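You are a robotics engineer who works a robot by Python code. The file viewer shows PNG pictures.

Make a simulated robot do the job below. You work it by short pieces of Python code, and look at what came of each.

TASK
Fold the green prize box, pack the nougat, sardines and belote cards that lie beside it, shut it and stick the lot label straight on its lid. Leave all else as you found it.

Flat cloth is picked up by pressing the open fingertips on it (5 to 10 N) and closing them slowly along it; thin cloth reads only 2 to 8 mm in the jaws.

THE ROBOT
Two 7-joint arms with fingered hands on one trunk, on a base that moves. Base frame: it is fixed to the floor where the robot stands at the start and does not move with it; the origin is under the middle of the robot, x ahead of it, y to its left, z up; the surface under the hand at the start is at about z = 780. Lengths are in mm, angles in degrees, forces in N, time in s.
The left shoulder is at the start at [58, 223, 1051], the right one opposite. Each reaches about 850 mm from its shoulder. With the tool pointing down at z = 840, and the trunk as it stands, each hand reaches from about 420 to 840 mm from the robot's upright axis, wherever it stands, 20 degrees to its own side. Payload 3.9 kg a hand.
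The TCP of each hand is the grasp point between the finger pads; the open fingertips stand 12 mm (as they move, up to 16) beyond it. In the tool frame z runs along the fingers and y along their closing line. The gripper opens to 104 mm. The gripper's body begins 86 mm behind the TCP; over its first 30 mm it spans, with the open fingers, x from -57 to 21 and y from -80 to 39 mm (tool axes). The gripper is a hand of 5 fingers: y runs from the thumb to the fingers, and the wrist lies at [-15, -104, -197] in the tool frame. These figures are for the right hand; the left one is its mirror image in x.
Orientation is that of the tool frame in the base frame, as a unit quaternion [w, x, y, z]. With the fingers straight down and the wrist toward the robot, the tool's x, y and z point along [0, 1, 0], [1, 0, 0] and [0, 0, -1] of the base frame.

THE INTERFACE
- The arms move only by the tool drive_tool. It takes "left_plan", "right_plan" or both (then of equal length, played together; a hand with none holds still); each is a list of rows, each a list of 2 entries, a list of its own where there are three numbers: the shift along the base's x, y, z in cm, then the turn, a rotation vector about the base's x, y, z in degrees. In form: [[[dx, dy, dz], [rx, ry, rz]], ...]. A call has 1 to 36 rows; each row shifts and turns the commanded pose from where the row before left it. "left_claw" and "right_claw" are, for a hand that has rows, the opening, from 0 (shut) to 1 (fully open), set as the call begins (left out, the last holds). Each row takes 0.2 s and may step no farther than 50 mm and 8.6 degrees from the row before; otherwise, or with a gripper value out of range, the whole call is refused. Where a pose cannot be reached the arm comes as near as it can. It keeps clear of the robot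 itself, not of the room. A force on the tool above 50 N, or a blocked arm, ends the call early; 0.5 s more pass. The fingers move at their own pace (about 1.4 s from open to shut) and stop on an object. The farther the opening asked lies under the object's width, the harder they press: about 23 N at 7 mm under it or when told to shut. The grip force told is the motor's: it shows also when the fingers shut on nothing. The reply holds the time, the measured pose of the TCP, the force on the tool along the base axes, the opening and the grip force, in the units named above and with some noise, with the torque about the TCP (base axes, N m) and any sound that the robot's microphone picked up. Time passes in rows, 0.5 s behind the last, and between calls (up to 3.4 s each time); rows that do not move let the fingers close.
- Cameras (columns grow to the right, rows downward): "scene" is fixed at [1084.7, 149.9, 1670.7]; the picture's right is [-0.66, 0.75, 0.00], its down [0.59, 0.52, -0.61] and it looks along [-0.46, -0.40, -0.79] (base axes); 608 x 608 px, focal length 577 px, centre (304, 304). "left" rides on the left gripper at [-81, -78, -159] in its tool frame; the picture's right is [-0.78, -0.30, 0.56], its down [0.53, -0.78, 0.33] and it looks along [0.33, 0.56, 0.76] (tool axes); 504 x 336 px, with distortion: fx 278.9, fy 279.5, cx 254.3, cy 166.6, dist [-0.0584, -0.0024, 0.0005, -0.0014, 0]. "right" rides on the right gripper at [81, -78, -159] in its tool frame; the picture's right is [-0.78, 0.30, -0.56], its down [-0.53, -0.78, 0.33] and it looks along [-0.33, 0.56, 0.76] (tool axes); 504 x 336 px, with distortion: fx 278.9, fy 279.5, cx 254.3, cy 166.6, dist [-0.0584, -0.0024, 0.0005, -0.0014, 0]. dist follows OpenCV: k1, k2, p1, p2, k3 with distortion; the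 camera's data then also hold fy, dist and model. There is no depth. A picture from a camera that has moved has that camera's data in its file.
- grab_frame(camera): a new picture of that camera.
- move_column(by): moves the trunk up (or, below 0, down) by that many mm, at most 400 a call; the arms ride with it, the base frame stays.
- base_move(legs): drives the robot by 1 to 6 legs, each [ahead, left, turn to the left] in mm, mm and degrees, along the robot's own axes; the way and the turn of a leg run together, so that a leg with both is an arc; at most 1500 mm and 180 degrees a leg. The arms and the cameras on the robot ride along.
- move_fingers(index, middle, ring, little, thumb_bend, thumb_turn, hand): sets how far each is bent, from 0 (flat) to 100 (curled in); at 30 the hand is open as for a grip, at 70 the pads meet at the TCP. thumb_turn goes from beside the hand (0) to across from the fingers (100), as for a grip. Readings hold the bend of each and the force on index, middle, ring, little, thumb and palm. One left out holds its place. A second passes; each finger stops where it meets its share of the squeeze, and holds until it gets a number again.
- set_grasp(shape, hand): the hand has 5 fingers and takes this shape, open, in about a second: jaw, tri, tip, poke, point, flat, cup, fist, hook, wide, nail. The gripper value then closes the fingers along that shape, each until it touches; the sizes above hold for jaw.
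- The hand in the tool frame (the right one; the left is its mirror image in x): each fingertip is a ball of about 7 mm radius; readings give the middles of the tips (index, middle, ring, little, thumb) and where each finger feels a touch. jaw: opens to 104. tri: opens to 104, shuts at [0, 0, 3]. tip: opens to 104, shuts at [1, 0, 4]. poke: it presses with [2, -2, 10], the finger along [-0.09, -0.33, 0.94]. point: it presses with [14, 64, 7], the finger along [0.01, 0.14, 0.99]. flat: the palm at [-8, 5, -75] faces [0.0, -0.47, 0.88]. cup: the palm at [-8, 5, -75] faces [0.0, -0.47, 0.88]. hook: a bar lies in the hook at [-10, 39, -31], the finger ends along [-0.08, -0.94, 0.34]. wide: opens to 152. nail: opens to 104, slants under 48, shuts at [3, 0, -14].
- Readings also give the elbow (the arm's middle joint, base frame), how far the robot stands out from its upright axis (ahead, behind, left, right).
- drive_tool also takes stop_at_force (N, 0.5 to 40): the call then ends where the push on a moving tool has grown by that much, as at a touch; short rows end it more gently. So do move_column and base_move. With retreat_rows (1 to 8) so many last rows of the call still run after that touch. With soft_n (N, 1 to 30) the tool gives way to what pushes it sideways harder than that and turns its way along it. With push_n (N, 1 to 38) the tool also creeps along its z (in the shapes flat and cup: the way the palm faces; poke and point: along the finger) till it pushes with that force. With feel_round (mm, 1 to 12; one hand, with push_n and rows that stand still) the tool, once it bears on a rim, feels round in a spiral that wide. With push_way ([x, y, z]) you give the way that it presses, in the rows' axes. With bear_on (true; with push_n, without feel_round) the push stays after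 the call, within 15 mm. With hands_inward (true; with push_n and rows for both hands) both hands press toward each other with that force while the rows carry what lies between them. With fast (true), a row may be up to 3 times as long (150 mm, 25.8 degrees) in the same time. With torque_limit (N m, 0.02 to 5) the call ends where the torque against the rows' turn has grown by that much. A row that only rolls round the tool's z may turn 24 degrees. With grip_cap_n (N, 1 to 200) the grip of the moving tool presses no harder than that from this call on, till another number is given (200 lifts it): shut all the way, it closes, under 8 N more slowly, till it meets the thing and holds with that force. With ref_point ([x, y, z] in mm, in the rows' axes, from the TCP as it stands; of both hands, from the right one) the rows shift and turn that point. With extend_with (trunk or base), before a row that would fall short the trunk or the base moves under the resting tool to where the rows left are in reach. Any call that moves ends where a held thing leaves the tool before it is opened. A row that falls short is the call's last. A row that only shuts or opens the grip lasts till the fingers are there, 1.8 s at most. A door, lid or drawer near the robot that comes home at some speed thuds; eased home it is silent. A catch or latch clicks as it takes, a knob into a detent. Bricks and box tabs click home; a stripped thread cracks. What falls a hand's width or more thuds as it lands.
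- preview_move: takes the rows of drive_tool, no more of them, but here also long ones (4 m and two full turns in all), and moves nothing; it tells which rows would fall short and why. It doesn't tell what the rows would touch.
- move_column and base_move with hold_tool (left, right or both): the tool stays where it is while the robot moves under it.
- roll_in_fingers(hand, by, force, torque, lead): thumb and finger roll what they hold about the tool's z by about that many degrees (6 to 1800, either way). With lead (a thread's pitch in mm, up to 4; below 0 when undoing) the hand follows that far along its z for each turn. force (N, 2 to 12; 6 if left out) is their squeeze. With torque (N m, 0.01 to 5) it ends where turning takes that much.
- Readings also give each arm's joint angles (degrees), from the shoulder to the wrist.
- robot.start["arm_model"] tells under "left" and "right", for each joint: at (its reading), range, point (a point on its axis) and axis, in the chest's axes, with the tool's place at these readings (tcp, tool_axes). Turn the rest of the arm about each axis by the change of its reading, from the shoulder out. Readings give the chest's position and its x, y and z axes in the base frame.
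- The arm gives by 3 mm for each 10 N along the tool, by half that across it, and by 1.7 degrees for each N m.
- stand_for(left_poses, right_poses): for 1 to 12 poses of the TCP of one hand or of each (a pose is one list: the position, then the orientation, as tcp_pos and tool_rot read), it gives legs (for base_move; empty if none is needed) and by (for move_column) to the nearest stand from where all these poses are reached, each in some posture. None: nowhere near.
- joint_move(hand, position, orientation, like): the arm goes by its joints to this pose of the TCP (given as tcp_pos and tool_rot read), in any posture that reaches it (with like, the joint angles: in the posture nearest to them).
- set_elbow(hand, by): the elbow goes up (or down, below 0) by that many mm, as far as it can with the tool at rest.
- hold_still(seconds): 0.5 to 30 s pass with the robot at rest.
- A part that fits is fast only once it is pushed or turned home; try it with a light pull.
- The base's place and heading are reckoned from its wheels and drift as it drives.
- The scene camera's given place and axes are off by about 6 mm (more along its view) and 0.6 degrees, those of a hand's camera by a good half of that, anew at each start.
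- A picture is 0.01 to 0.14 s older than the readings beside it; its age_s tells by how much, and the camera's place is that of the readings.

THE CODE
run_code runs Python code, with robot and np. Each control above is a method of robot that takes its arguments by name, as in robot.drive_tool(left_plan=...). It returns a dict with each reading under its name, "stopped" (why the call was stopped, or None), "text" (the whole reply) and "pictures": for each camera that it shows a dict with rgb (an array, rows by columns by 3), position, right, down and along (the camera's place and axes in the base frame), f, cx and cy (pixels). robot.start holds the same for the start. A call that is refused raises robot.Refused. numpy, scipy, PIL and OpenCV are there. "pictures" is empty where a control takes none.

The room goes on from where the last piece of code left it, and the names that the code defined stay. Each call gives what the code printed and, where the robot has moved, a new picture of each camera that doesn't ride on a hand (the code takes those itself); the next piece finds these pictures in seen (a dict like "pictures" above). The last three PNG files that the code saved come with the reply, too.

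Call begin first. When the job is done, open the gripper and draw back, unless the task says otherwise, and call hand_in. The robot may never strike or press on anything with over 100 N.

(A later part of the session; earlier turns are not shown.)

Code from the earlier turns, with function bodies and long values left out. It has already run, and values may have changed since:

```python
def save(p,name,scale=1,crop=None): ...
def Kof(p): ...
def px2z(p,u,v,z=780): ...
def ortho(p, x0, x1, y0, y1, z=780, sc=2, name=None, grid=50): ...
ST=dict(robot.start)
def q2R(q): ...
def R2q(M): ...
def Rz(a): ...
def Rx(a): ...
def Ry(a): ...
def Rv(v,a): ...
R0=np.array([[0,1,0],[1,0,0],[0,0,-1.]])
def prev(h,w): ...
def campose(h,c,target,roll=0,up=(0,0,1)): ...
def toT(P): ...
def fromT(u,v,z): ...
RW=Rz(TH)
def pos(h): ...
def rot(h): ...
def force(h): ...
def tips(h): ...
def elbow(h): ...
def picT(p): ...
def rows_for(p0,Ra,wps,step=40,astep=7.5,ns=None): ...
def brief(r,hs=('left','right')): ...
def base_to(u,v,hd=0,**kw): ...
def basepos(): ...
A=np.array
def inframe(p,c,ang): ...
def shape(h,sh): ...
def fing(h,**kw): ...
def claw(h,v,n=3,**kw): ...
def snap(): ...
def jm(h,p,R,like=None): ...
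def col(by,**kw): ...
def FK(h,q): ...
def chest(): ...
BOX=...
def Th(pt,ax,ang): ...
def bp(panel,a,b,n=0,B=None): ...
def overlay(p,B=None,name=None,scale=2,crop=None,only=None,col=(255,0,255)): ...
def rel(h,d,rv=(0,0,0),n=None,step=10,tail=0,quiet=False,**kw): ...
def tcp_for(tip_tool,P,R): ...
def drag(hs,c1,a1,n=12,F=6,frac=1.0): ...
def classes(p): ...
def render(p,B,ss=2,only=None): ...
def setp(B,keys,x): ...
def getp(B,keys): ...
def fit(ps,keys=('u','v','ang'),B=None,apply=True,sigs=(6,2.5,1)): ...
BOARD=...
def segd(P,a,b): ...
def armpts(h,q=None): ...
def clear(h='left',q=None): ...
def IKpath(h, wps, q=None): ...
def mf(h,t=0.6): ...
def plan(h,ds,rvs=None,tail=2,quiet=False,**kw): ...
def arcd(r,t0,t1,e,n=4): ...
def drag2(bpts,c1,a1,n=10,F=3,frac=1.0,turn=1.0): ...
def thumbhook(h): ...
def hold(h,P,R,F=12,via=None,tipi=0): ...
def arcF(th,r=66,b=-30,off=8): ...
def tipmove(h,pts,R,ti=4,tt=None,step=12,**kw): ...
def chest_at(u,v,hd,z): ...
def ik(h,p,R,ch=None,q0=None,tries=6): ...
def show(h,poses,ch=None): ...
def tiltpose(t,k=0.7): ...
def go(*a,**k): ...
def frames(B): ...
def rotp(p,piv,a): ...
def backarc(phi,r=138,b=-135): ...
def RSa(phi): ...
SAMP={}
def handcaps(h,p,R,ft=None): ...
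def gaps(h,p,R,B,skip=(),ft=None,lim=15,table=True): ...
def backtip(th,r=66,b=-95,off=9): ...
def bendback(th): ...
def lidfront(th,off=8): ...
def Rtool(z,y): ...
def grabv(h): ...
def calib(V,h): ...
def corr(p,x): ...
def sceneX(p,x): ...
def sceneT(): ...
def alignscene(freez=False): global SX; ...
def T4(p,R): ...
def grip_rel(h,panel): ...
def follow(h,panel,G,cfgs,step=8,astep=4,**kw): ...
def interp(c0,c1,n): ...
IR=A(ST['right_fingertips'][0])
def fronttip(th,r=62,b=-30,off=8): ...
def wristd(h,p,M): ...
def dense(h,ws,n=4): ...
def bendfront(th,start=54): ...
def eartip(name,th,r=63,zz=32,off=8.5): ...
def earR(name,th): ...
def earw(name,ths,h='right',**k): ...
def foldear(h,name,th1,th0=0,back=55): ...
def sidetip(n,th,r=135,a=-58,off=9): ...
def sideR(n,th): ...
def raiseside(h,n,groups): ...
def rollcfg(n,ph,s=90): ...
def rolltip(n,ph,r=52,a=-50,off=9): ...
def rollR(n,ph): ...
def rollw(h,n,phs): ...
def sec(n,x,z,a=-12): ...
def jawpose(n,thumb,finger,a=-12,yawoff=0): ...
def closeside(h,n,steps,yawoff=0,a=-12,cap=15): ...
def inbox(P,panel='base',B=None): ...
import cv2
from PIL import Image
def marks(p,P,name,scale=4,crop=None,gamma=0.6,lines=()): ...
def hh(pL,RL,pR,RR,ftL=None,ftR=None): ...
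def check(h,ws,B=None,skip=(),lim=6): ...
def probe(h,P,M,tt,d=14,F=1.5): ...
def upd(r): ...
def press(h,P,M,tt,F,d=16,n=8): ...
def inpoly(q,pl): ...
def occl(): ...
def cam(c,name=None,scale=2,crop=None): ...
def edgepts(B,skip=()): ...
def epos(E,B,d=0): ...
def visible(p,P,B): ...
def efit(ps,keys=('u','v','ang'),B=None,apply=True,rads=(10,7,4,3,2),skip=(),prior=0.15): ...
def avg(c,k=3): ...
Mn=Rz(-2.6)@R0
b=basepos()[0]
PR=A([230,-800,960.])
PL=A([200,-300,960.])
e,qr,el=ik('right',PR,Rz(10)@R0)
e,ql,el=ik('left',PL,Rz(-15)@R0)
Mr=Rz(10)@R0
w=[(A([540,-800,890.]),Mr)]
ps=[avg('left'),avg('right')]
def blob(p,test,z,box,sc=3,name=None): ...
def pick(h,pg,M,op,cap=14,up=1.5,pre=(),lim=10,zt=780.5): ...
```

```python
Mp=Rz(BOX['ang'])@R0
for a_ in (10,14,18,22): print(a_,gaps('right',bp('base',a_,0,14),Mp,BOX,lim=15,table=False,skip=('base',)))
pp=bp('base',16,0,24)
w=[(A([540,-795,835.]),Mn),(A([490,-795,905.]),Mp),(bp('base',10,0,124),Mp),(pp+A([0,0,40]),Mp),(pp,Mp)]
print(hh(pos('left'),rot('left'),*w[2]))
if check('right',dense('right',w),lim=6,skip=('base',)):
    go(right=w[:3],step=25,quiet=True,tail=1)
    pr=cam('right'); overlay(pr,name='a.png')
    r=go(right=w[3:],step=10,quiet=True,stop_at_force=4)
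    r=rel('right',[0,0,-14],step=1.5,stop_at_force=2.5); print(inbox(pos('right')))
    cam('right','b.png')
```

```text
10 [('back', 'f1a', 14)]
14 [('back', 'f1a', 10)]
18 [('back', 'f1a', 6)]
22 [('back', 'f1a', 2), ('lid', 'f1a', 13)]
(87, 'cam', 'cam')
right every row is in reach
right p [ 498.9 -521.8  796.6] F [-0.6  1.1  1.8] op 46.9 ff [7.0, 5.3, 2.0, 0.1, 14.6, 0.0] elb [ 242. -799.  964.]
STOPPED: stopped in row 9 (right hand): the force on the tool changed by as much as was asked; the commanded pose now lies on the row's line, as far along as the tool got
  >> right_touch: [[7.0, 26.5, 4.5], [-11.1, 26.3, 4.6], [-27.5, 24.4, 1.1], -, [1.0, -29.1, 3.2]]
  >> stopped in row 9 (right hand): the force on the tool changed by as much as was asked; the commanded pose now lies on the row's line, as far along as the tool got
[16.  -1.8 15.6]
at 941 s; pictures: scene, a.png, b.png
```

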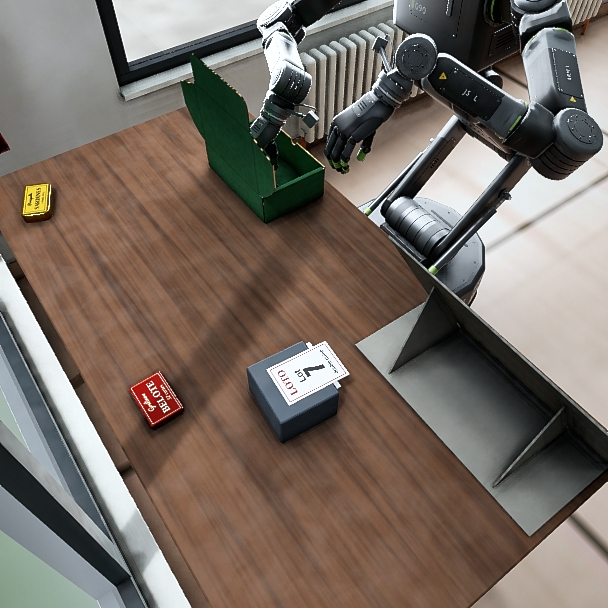

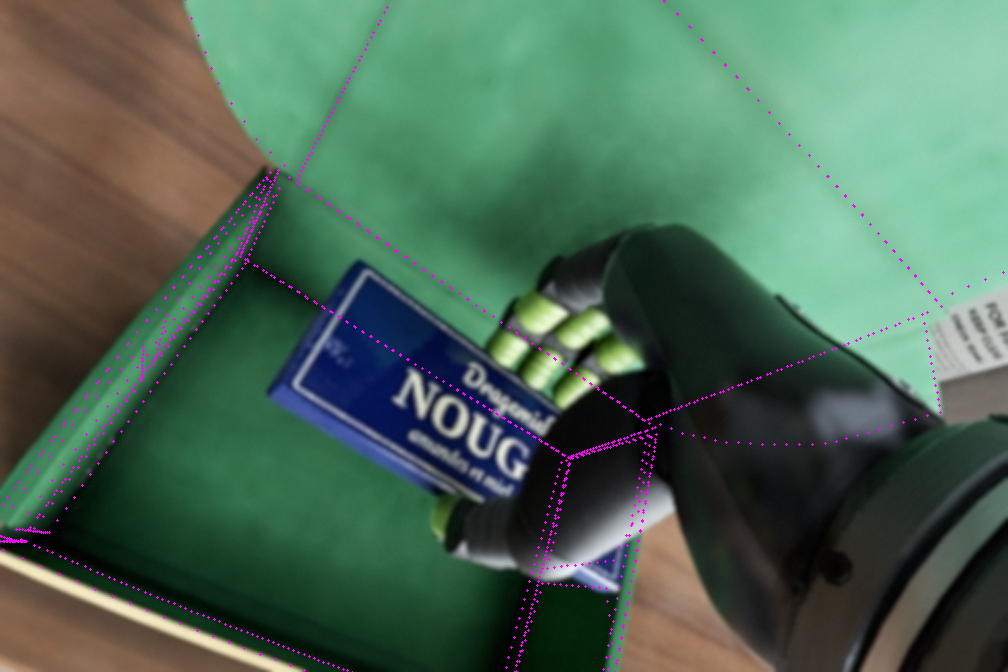

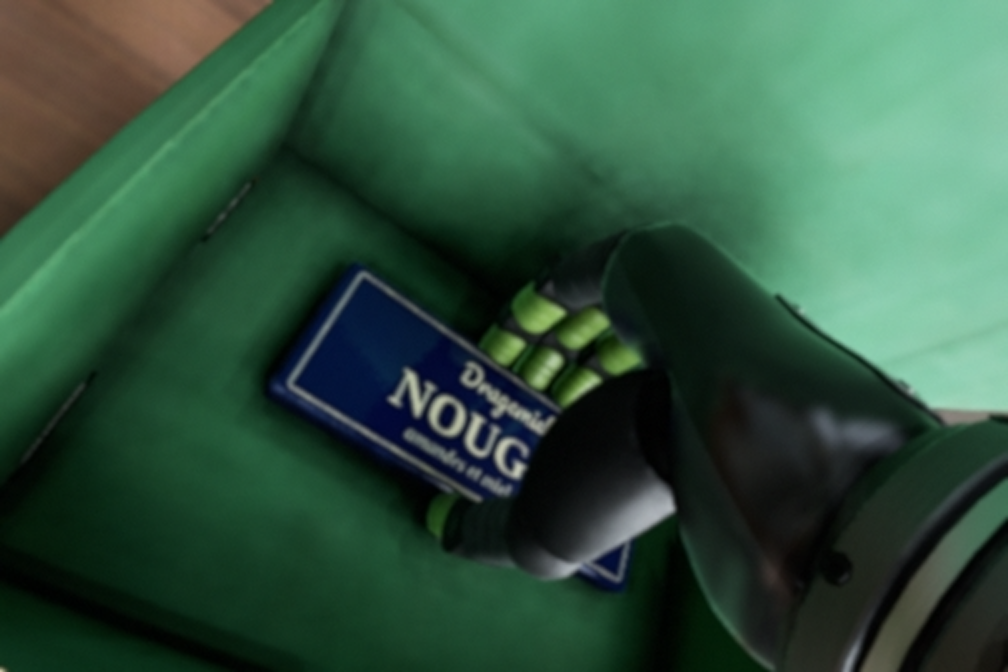

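```python
rel('right',[0,0,1],n=1,quiet=True)
r=claw('right',0.58,n=4,grip_cap_n=200); brief(r,['right'])
go(right=[(pos('right')+A([-1,0,22]),Mp),(pos('right')+A([-12,0,35]),Mp)],step=10,quiet=True)
claw('right',0.03,n=5)
print(ST['right_fingertips'])
Mq=Rz(BOX['ang'])@Ry(8)@R0
ps0=bp('base',-33,8,15.5)
for a_ in (-33,8): print(gaps('right',bp('base',a_,8,15.5),Mq,BOX,lim=15,table=False,skip=('base',)))
pr=cam('right'); overlay(pr,name='a.png')
```

```text
right p [ 497.5 -521.2  797.3] F [-1.   0.4 -0.4] op 61.2 ff [0.0, 0.7, 0.1, 0.0, 0.0, 0.0] elb [ 242. -800.  962.]
  >> right_touch: [-, [-10.7, 66.1, -37.4], -, -, -]
  off target right [ 3.7 -0.3 -1.4] 0.5
[[5.9, 9.3, 3.7], [-10.9, 9.4, 4.2], [-28.8, 9.4, 0.2], [-41.9, 11.8, -11.8], [0.2, -9.5, 2.5]]
[]
[]
at 948 s; pictures: scene, a.png
```

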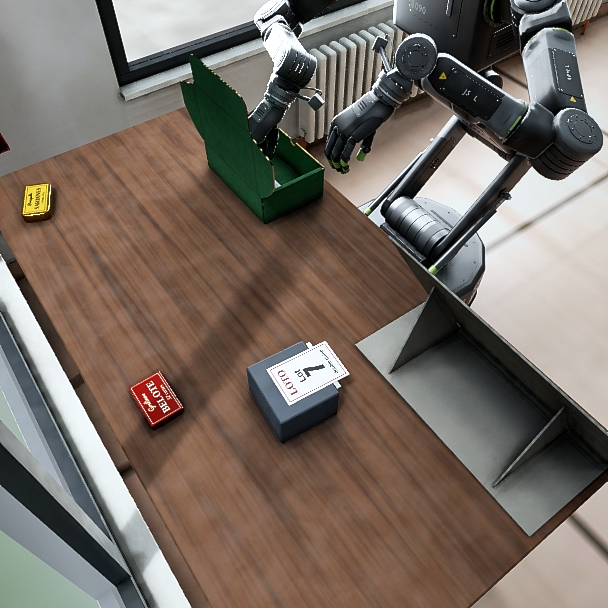

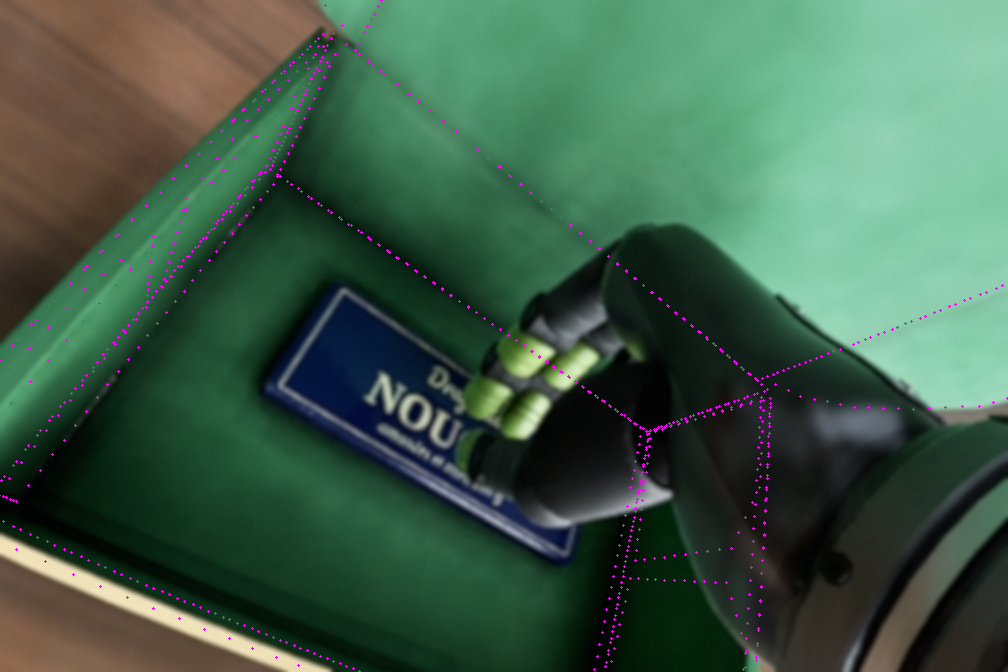

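```python
go(right=[(bp('base',-8,0,70),Mp),(bp('base',-30,-20,125),Rz(30)@R0),(bp('base',-30,-55,125),Rz(62)@Ry(10)@R0)],step=25,quiet=True)
shape('right','point')
ps=[avg('left'),avg('right')]; efit(ps)
Q=blob(ps[1],lambda r,g,b:b>g+3,797,(420,570,-620,-420),4,'a.png'); print([inbox(np.r_[q,797]) for q in Q])
Mq=Rz(BOX['ang']+75)@Ry(14)@R0
for a_ in (-24,14): print(gaps('right',tcp_for(IR,bp('base',a_,0,10),Mq),Mq,BOX,lim=20,table=False,skip=('base',)))
```

```text
efit {'u': 483.3, 'v': -520.5, 'ang': 0.5} n [291, 326] med 0.24
[array([-17.8,  70.6,  16. ]), array([87.2, 69.7, 16. ]), array([ 85.9, -80.3,  16. ]), array([-19.1, -79.4,  16. ])]
[]
[('back', 'f3a', 13), ('lid', 'palm3', 8)]
at 954 s; pictures: scene, a.png
```

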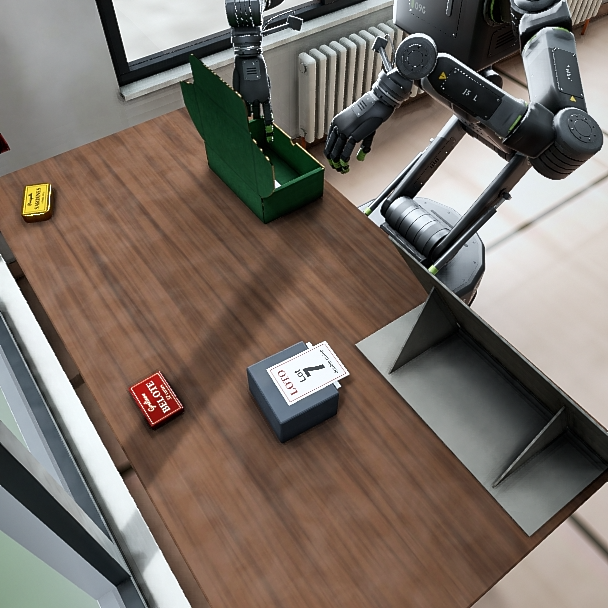

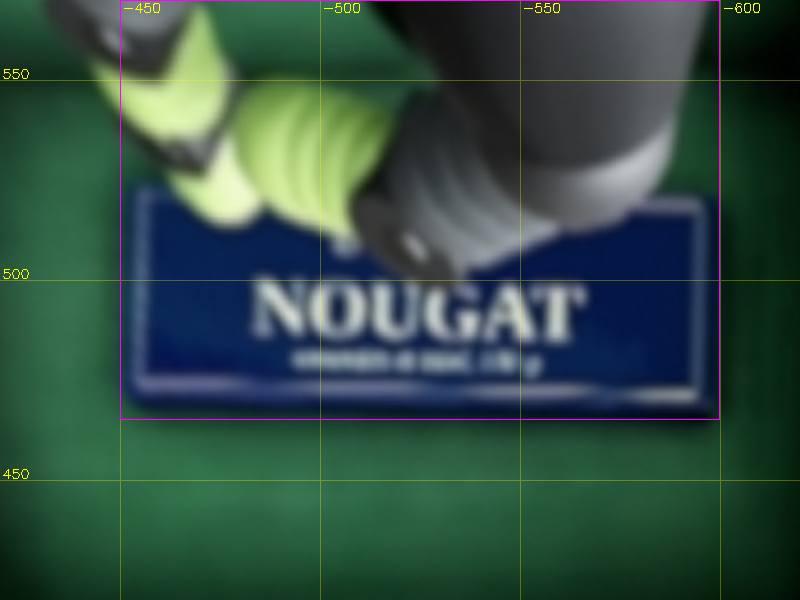

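```python
Mq=Rz(BOX['ang']+64)@Ry(12)@R0
w=[(tcp_for(IR,bp('base',-27,-4,z_),Mq),Mq) for z_ in (110,11)]; w2=[(tcp_for(IR,bp('base',13.5,-4,11),Mq),Mq)]
if check('right',dense('right',w+w2),skip=('base',),lim=6):
    go(right=w,step=18,quiet=True,tail=1)
    go(right=w2,step=4,stop_at_force=2.5)
    go(right=[(pos('right')+A([-12,0,0]),Mq),(pos('right')+A([-25,0,125]),Mq)],step=20,quiet=True,tail=1)
    ps=[avg('left'),avg('right')]; efit(ps)
    ortho(ps[1],400,580,-640,-400,797,4,'a.png')
```

```text
right every row is in reach
right p [ 482.7 -588.   804.1] F [-0.  -0.3 -0.2] op 0.1 ff [0.4, 0.1, 0.0, 0.0, 0.0, 0.1] elb [ 244. -849.  998.]
  >> right_touch: [[7.7, 65.1, -2.9], -, -, -, -]
efit {'u': 484.0, 'v': -520.5, 'ang': 0.7} n [299, 363] med 0.2
at 963 s; pictures: scene, a.png
```

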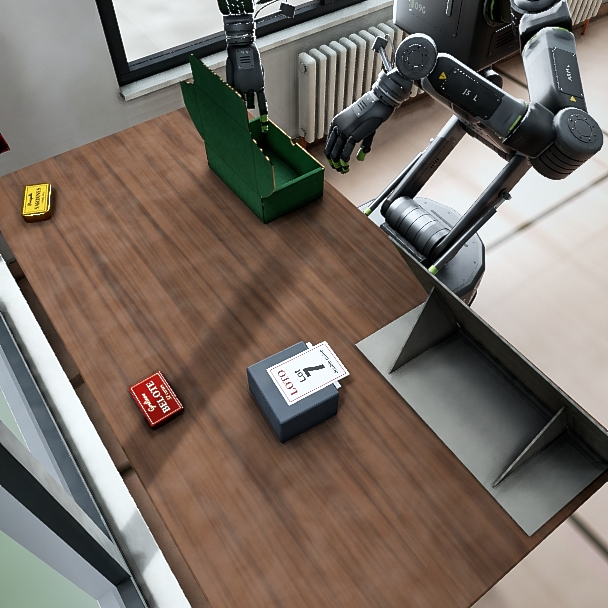

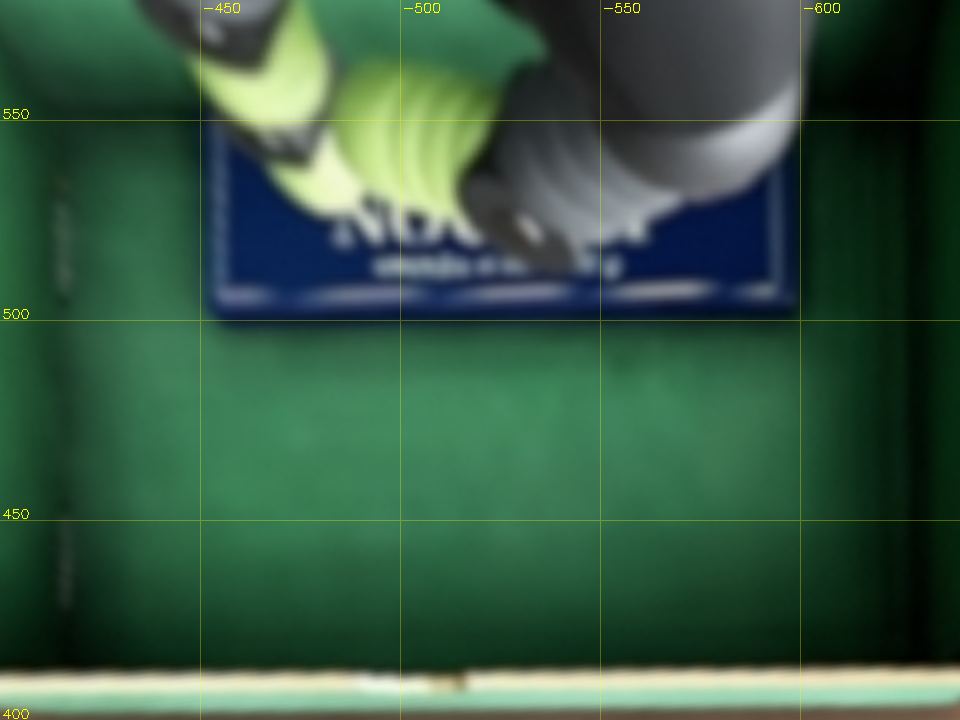

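```python
go(right=[(A([440,-700,940.]),Rz(35)@R0),(A([470,-820,950.]),Rz(5)@R0)],step=30,quiet=True)
shape('right','jaw')
def P7(p,M): return (RW@A(p,float)).tolist()+list(R2q(RW@M))
for M_ in (Rz(-24)@R0,Rz(-24)@Ry(-8)@R0):
    r=robot.stand_for(right_poses=[P7([929,-740,797],M_),P7([929,-740,860],M_)]); print(r['text'])
r=robot.stand_for(left_poses=[P7([953,-140,795],R0),P7([953,-140,860],R0)]); print(r['text'])
print(ST['stands out'],chest(),armpts('right')[0],armpts('left')[0],ST['trunk travel left (down, up)'])
alignscene(); sc=sceneT(); save(sc,'a.png',3,(340,0,608,320))
```

```text
legs: [[375.0, 0.0, 0.0]]
by: 0.0
legs: [[300.0, 0.0, 0.0]]
by: -100.0
legs: [[300.0, 75.0, 0.0], [0.0, 0.0, -15.0]]
by: -100.0
[609.0, 393.0, 556.0, 578.0] (array([ -67. , -504.8, 1135.5]), array([[ 1. ,  0. ,  0.1],
       [-0. ,  1. , -0. ],
       [-0.1,  0. ,  1. ]])) [ -29.7 -726.  1133.5] [ -26.  -279.9 1132.7] [-249.0, 142.0]
scene corr [-1.5 -4.3 -5.4 -0.2]
at 967 s; pictures: scene, a.png
```

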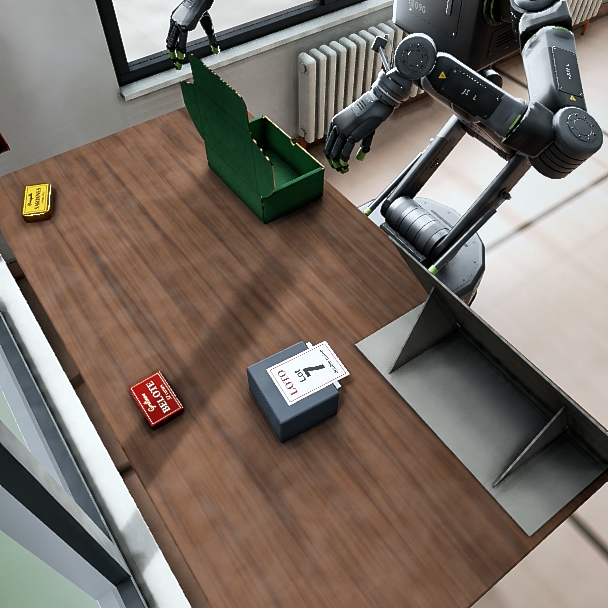

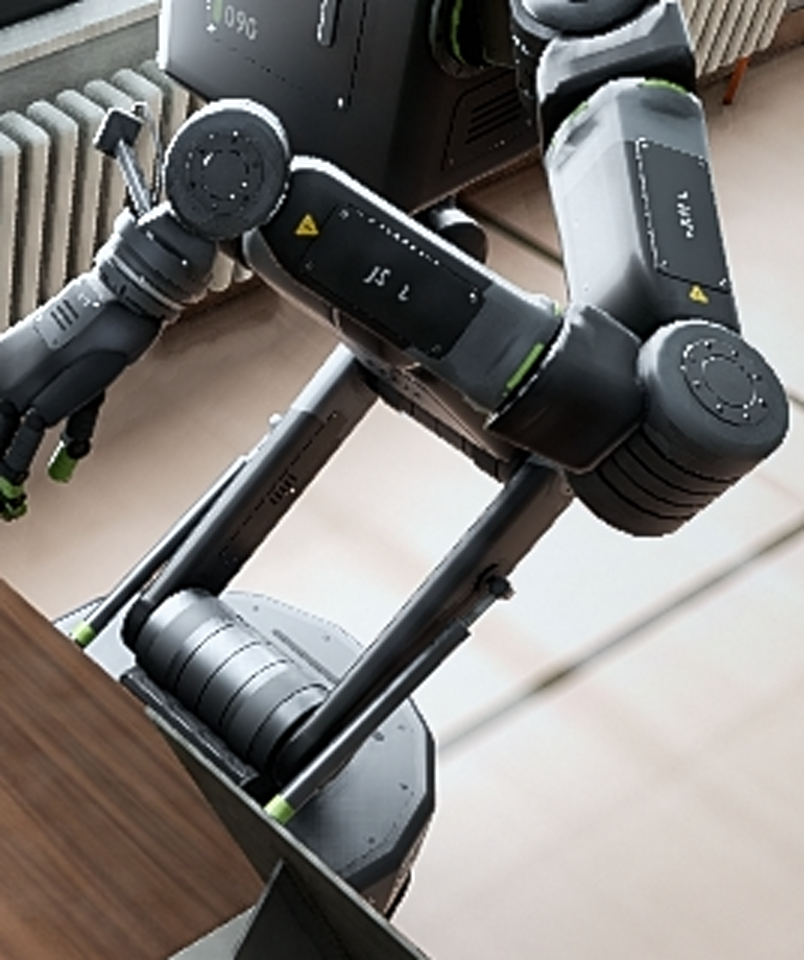

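```python
w=[(A([360,-760,900.]),Rz(15)@Ry(12)@R0)]
if check('right',dense('right',w),lim=15):
    go(right=w,step=30,tail=2)
    pr=cam('right','a.png'); print(ST['right_joint angles'],pr['position'])
for px in [(383,215),(529,228),(455,177)]:
    print(px2z(sc,*px,250).round())
```

```text
right every row is in reach
right p [ 360.3 -760.4  898.3] F [-0.4  0.4 -0.3] op 103.0 ff [0.0, 0.1, 0.1, 0.0, 0.1, 0.0] elb [  108. -1015.  1053.]
[60.3, 63.0, -53.3, 122.3, 64.9, -82.8, 37.1] [ 293.3 -693.7 1076.7]
[ -73. -664.  250.]
[-442. -320.  250.]
[-426. -663.  250.]
at 969 s; pictures: scene, a.png
```

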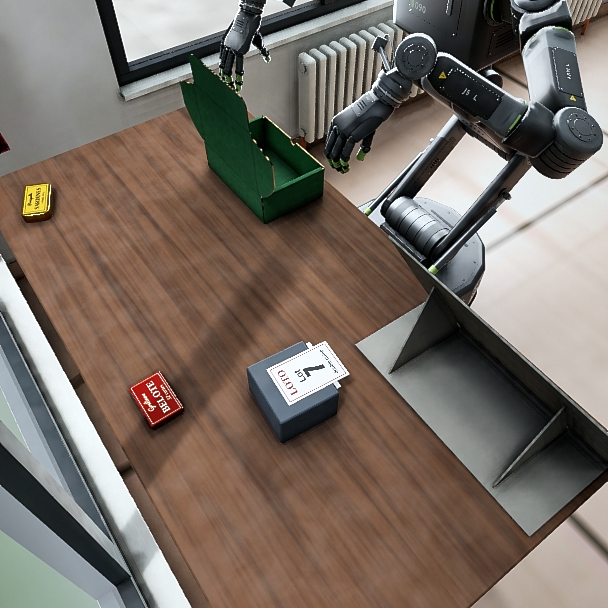

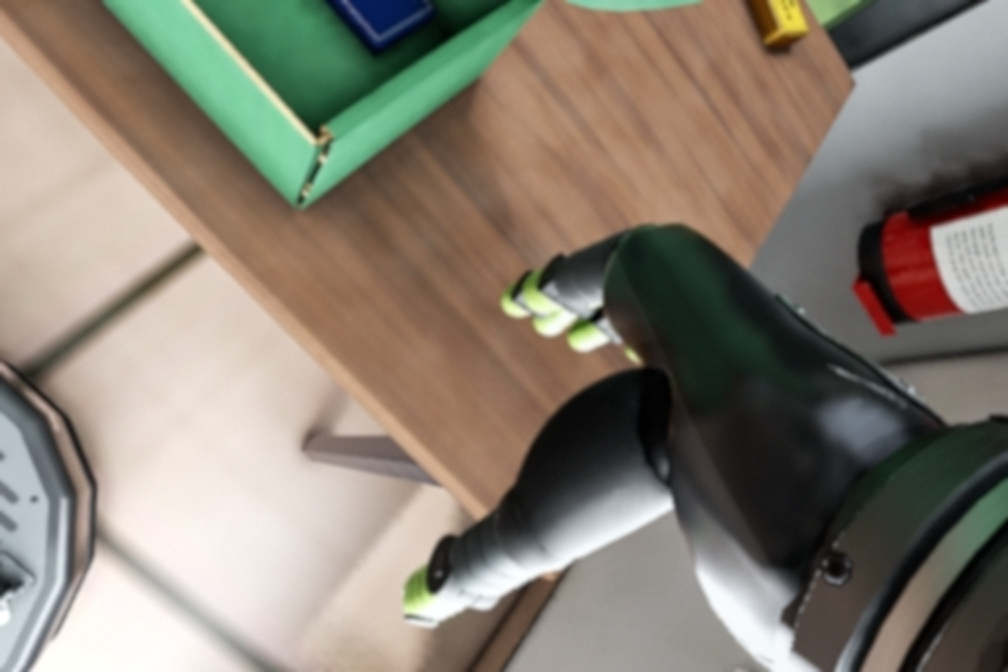

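```python
print('foot',px2z(pr,306/2,447/2,0).round(),px2z(pr,315/2,434/2,0).round())
for z_ in (100,200):
    print([np.linalg.norm(px2z(pr,x/2,y/2,z_)[:2]-basepos()[0]).round() for x,y in ((58,415),(97,487),(95,550))])
print(BOARD.min(0),BOARD.max(0))
for bu,bv,hd,z in ((280,-540,0,1135),(310,-540,0,1135),(280,-540,0,1080),(250,-540,0,1080)):
    ch=chest_at(bu,bv,hd,z)
    for h_,P_,M_ in (('right',[929,-740,797],Rz(-24)@R0),('right',[929,-740,850],Rz(-24)@R0),('left',[953,-140,793],R0),('left',[953,-140,850],R0)):
        e,q,el=ik(h_,P_,M_,ch); print(bu,z,h_,round(e),q.round(),el.round())
```

```text
foot [ 406. -843.    0.] [ 433. -838.    0.]
[np.float64(258.0), np.float64(267.0), np.float64(266.0)]
[np.float64(271.0), np.float64(280.0), np.float64(277.0)]
[400. -32. 780.] [ 580.  378. 1042.]
280 1135 right 0 [ 62.  24. -58.  71.  24. -77.  63.] [ 576. -879.  980.]
280 1135 right 0 [ 66.  25. -57.  74.  28. -83.  62.] [ 584. -886. 1002.]
280 1135 left 0 [ 63.  39. -51.  50.  57. -52.   5.] [ 546. -122. 1008.]
280 1135 left 0 [ 67.  41. -51.  56.  57. -58.   7.] [ 546. -111. 1029.]
310 1135 right 0 [ 59.  28. -58.  80.  23. -81.  66.] [ 590. -898.  969.]
310 1135 right 0 [ 63.  29. -57.  84.  27. -87.  65.] [ 600. -904.  992.]
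310 1135 left 0 [ 59.  45. -51.  62.  56. -53.  11.] [ 547.  -95. 1002.]
310 1135 left 0 [ 64.  47. -51.  67.  57. -60.  13.] [ 549.  -84. 1025.]
280 1080 right 0 [ 66.  25. -57.  75.  28. -83.  62.] [ 585. -886.  947.]
280 1080 right 0 [ 71.  26. -56.  76.  31. -89.  60.] [ 594. -889.  972.]
280 1080 left 0 [ 67.  41. -51.  55.  57. -58.   7.] [ 546. -111.  973.]
280 1080 left 0 [ 72.  42. -50.  58.  58. -65.   8.] [ 551. -106.  995.]
250 1080 right 0 [ 70.  21. -58.  64.  28. -79.  59.] [ 569. -865.  960.]
250 1080 right 0 [ 74.  22. -57.  66.  31. -84.  57.] [ 576. -869.  984.]
250 1080 left 0 [ 72.  34. -50.  41.  58. -56.  -1.] [ 546. -145.  984.]
250 1080 left 0 [ 77.  35. -49.  44.  57. -63.   1.] [ 548. -138. 1007.]
at 969 s; pictures: none, as the robot has not moved
```

```python
go(right=(A([420,-790,930.]),Rz(0)@R0),left=(A([430,-240,950.]),Rz(-5)@R0),step=30,quiet=True)
base_to(-60,-550,0)
wr=[(A([590,-840,900.]),Rz(-10)@R0)]; wl=[(A([590,-170,900.]),R0)]
IKpath('left',wl); IKpath('right',wr)
if check('right',dense('right',wr),lim=25) and check('left',dense('left',wl),lim=25):
    go(left=wl,right=wr,step=25,tail=1,left_claw=0.8,right_claw=0.8)
    print(ST['left_joint angles'],ST['right_joint angles'],clear())
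    cam('left','a.png'); cam('right','b.png')
```

```text
left p [ 429.5 -288.3  951.1] F [-0.2  0.3 -0.8] op 32.9 ff [0.0, 0.0, 0.1, 0.1, 0.0, 0.0] elb [ 133.  -54. 1053.]
right p [ 421.  -836.3  931.4] F [-0.5  0.6  0.4] op 103.0 ff [0.1, 0.1, 0.0, 0.0, 0.0, 0.1] elb [  108. -1063.  1052.]
(array([ -60.7, -550.2]), -0.2)
left q [ 69.  47. -50.  69.  57. -66.  15.] err 0 elbow [ 193. -100. 1042.] board 130
right q [ 70.  38. -55.  76.  44. -74.  40.] err 0 elbow [ 217. -965. 1036.] board 806
right every row is in reach
left every row is in reach
left p [ 589. -169.  899.] F [-0.  -0.4  0.5] op 85.0 ff [0.0, 0.0, 0.0, 0.0, 0.0, 0.1] elb [ 191.  -99. 1035.]
right p [ 591.8 -838.9  900.8] F [-0.2  0.3  0.7] op 83.1 ff [0.0, 0.0, 0.0, 0.1, 0.0, 0.0] elb [ 215. -967. 1033.]
[67.8, 47.2, -48.9, 70.0, 56.5, -66.6, 14.8] [70.7, 38.3, -55.5, 76.9, 43.6, -74.8, 40.3] 127
at 975 s; pictures: scene, a.png, b.png
```

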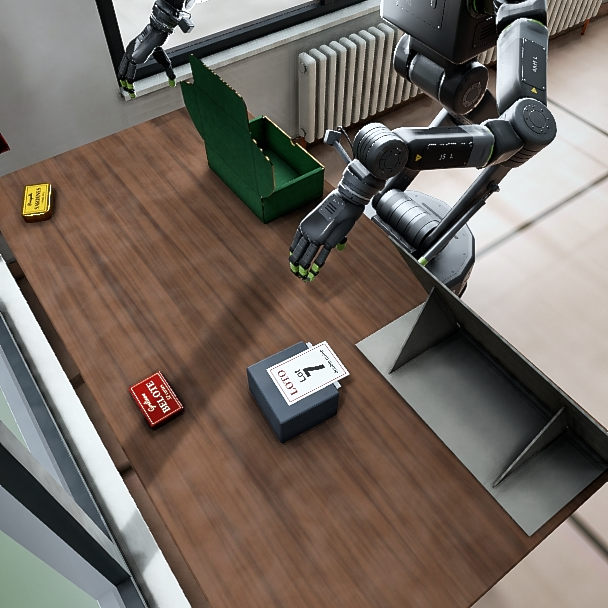

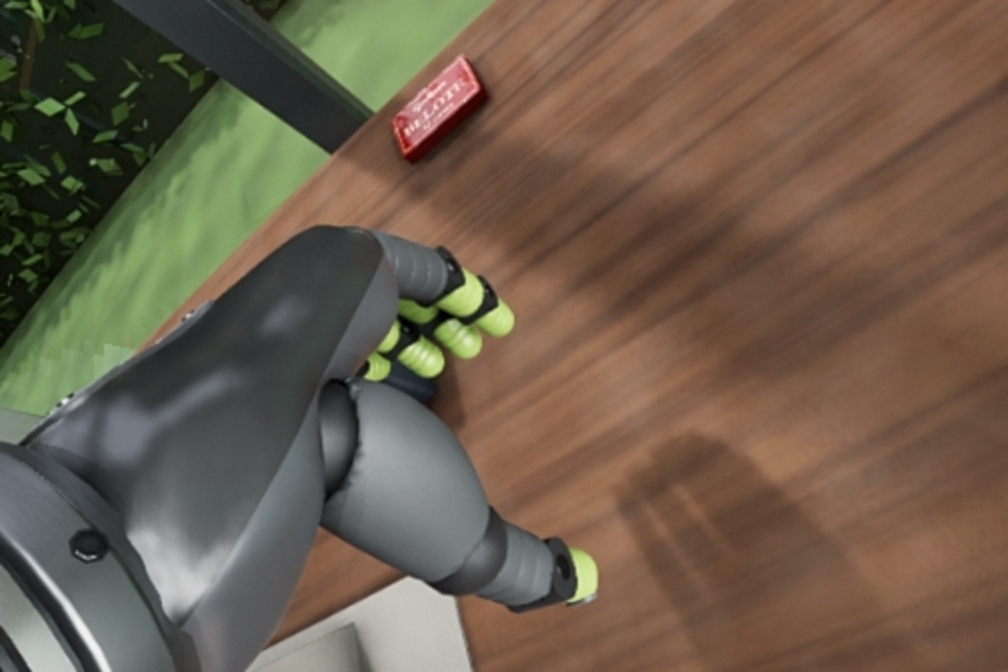

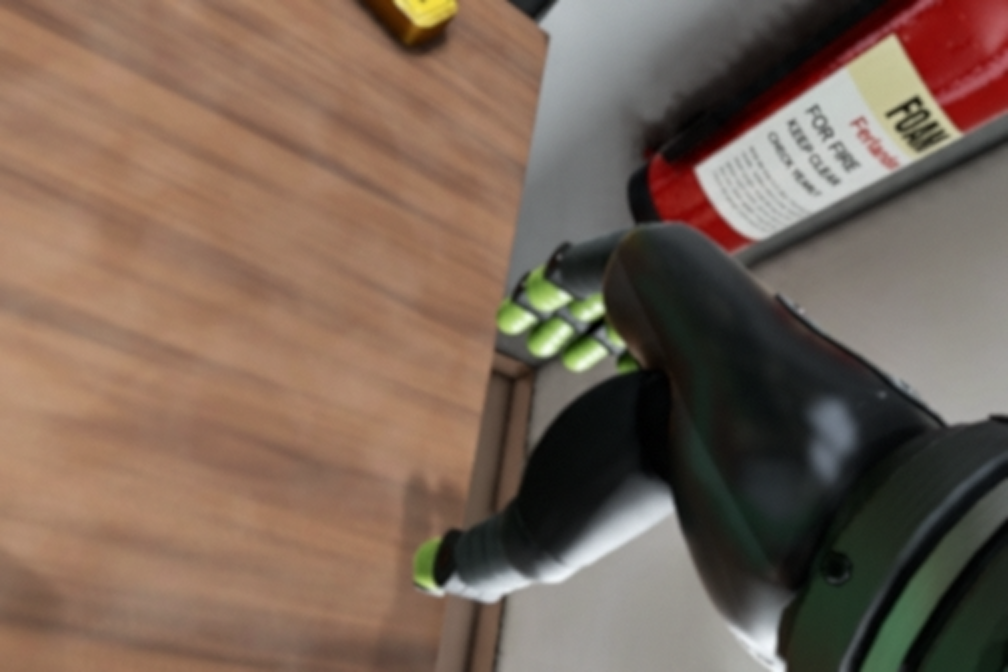

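```python
r=upd(robot.set_elbow(hand='left',by=-75)); brief(r,['left']); print(ST['left_joint angles'])
def clear_shift(du,h='left'):
    sh,el,wr,tp=[x+A([du,0,0]) for x in armpts(h)]; F=frames(BOX)
    L=np.vstack([(SAMP[k]@F[k].T)[:,:3] for k in ('lid','tuck','fL','fR')])
    return [round(min(segd(X,sh,el),segd(X,el,wr),segd(X,wr,tp))) for X in (BOARD,L)]
for du in (0,80,160,240,325): print(du,clear_shift(du),clear_shift(du,'right'))
```

```text
left p [ 588.9 -169.4  898.8] F [-0.5  0.1 -0.2] op 85.0 ff [0.0, 0.0, 0.0, 0.1, 0.0, 0.1] elb [ 210. -169.  968.]
[55.3, 30.2, -10.9, 70.0, 31.8, -81.4, -0.9]
0 [128, 176] [803, 139]
80 [127, 187] [803, 144]
160 [125, 198] [808, 178]
240 [129, 185] [819, 212]
325 [135, 168] [789, 239]
at 977 s; pictures: scene
```

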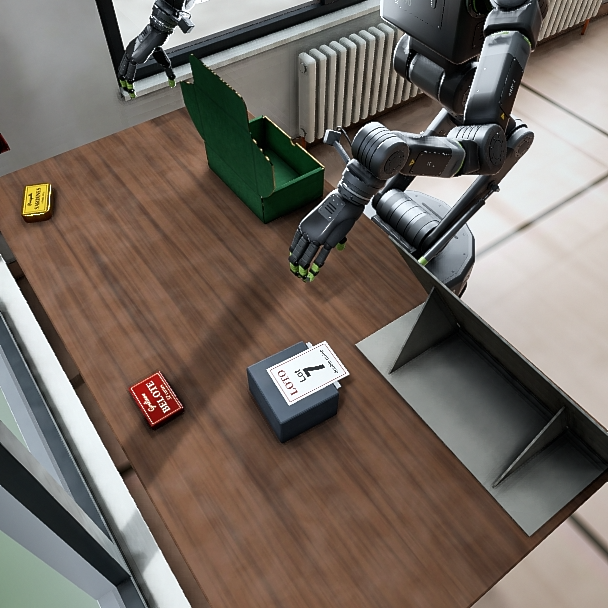

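```python
base_to(170,-550,0,stop_at_force=10)
sc=sceneT(); save(sc,'a.png',3,(200,0,560,300))
cam('left','b.png'); cam('right','c.png')
```

```text
left p [ 817.4 -172.3  897.9] F [-0.3  0.4 -0.3] op 85.0 ff [0.1, 0.0, 0.1, 0.1, 0.0, 0.1] elb [ 437. -174.  971.]
right p [ 818.3 -842.8  900.3] F [ 0.6 -0.7 -1.1] op 83.1 ff [0.0, 0.0, 0.0, 0.0, 0.1, 0.0] elb [ 443. -969. 1035.]
(array([ 166.8, -551.3]), -0.6)
at 982 s; pictures: scene, a.png, b.png, c.png
```

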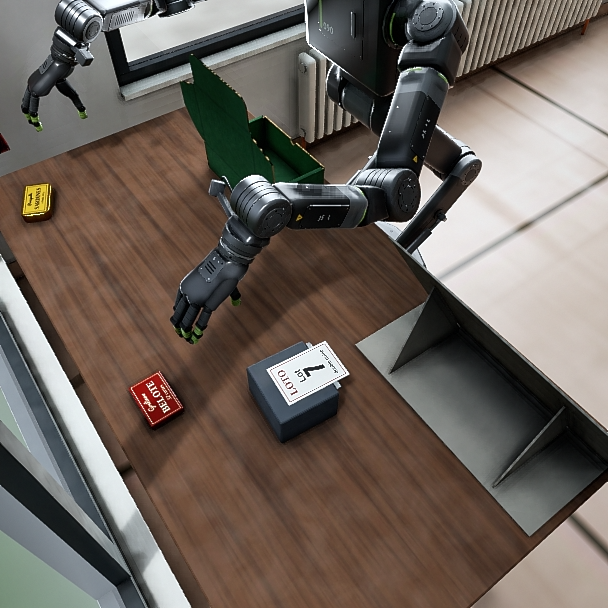

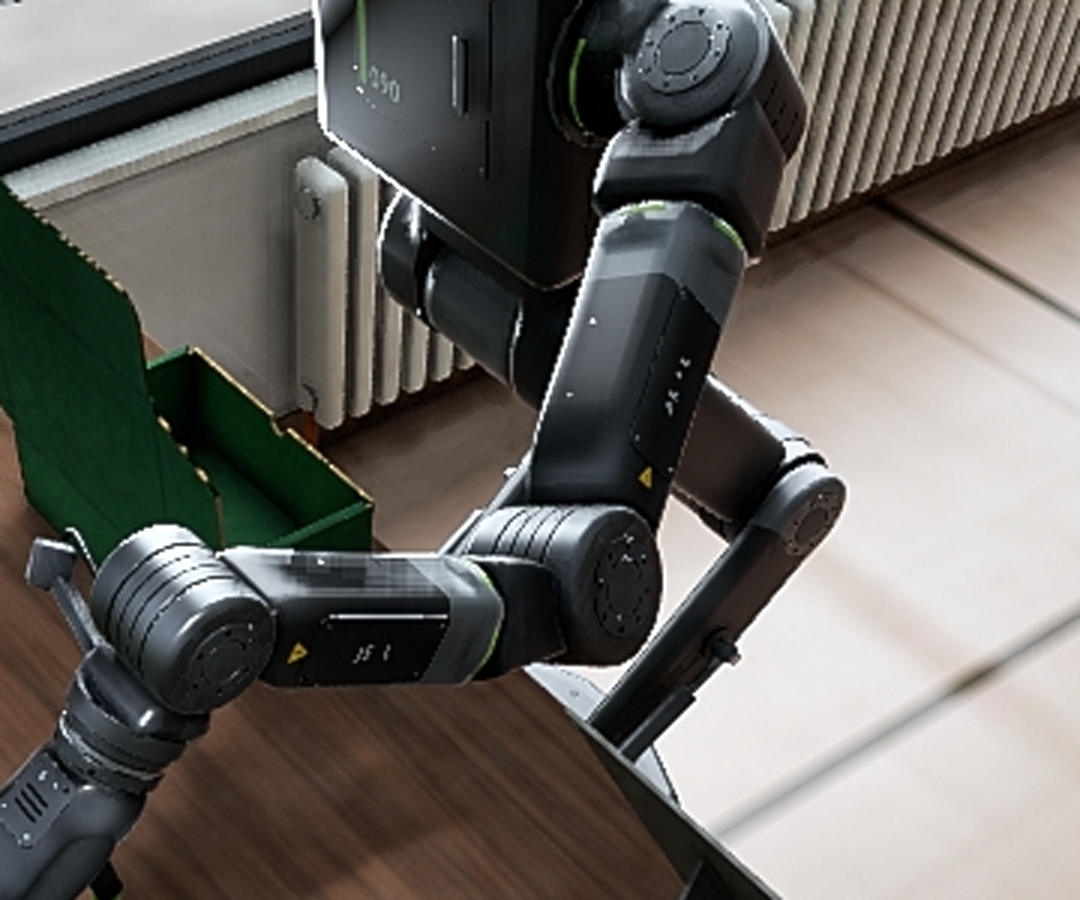

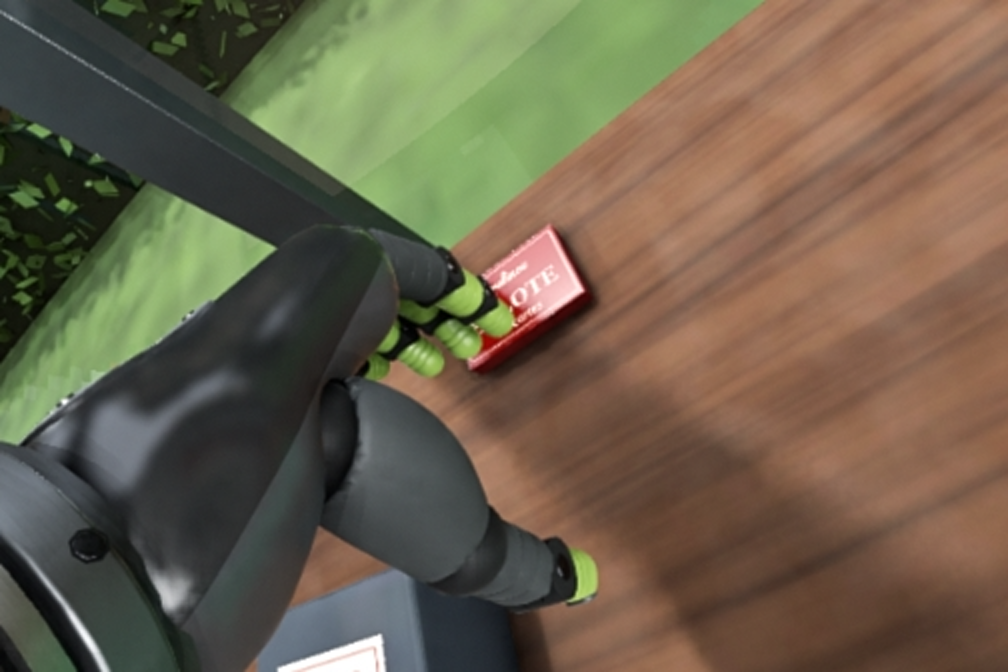

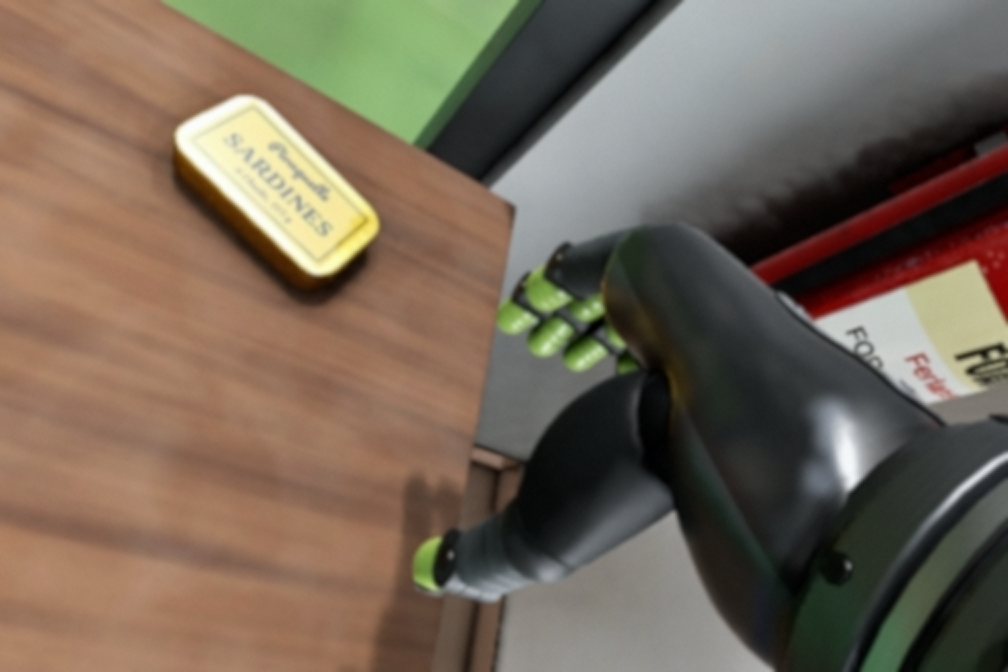

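```python
pl=avg('left'); pr=avg('right')
ortho(pl,890,1020,-210,-70,799,4,'a.png'); ortho(pr,860,1010,-820,-660,806,4,'b.png')
print('belote top',[px2z(pl,x/2,y/2,799)[:2].round(1) for x,y in ((551,226),(588,290),(470,368))],'bottom',px2z(pl,591/2,301/2,780.5).round(1))
print('sard bottom',[px2z(pr,x/2,y/2,780.5)[:2].round(1) for x,y in ((200,196),(280,273))])
for z_ in (802,806,810): print(z_,[px2z(pr,x/2,y/2,z_)[:2].round(1) for x,y in ((205,178),(290,262))])
base_to(265,-550,0,stop_at_force=10); print(clear_shift(0),clear_shift(0,'right'))
```

```text
belote top [array([ 971.8, -195.8]), array([ 915.8, -197.8]), array([ 917.8, -109.7])] bottom [ 920.9 -192.3  780.5]
sard bottom [array([ 927.3, -711.4]), array([ 904.2, -763.3])]
802 [array([ 924.6, -712.1]), array([ 900.6, -764.4])]
806 [array([ 921.9, -712.7]), array([ 898.3, -764.2])]
810 [array([ 919.3, -713.2]), array([ 896. , -763.9])]
left p [ 911.4 -164.4  898.4] F [-0.4  0.1 -0.6] op 85.0 ff [0.0, 0.1, 0.0, 0.1, 0.1, 0.0] elb [ 534. -162.  969.]
right p [ 918.8 -834.1  900.1] F [ 0.1 -0.2  0.7] op 83.1 ff [0.1, 0.0, 0.0, 0.1, 0.1, 0.1] elb [ 547. -965. 1037.]
(array([ 269. , -550.7]), -0.1)
[133, 170] [788, 237]
at 987 s; pictures: scene, a.png, b.png
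```

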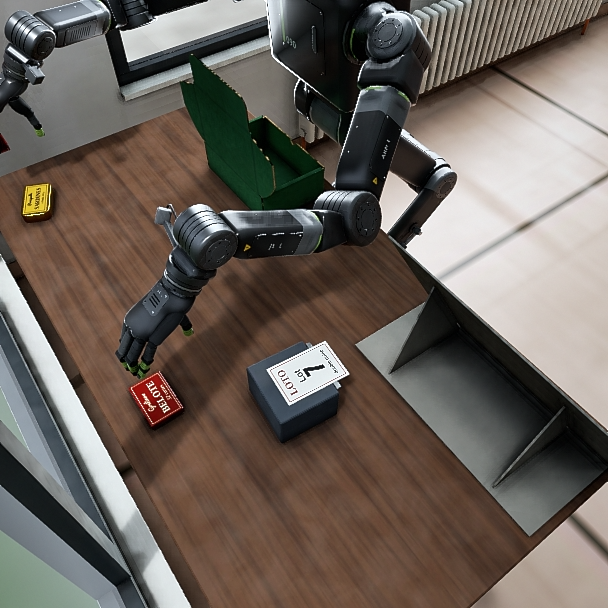

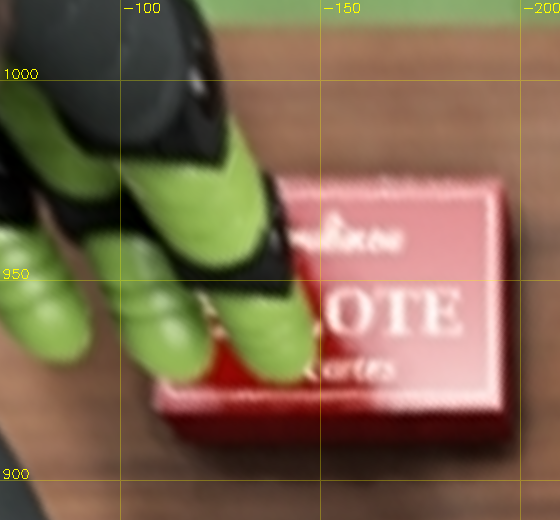

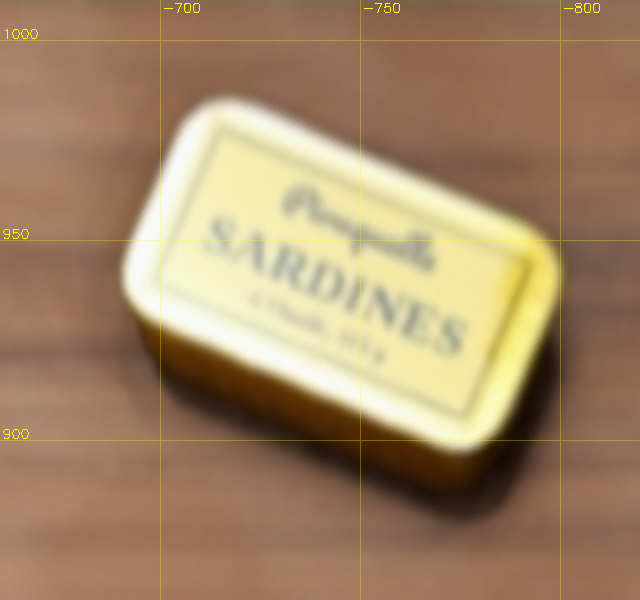

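```python
Ms=Rz(-22.5)@R0
wr=[(A([905,-775,880.]),Ms)]; wl=[(A([900,-110,885.]),R0)]
if check('right',dense('right',wr),lim=25): go(right=wr,step=20,tail=1,quiet=True)
pr=avg('right'); pl=avg('left')
print(ST['right_joint angles'],elbow('right'),elbow('left'))
ortho(pl,890,1020,-210,-70,795.5,4,'a.png'); ortho(pr,870,1010,-820,-670,802,4,'b.png')
```

```text
right every row is in reach
[69.0, 31.0, -57.9, 80.7, 32.6, -85.3, 60.4] [ 561.7 -927.6 1017. ] [ 533.6 -167.7  968.8]
at 990 s; pictures: scene, a.png, b.png
```

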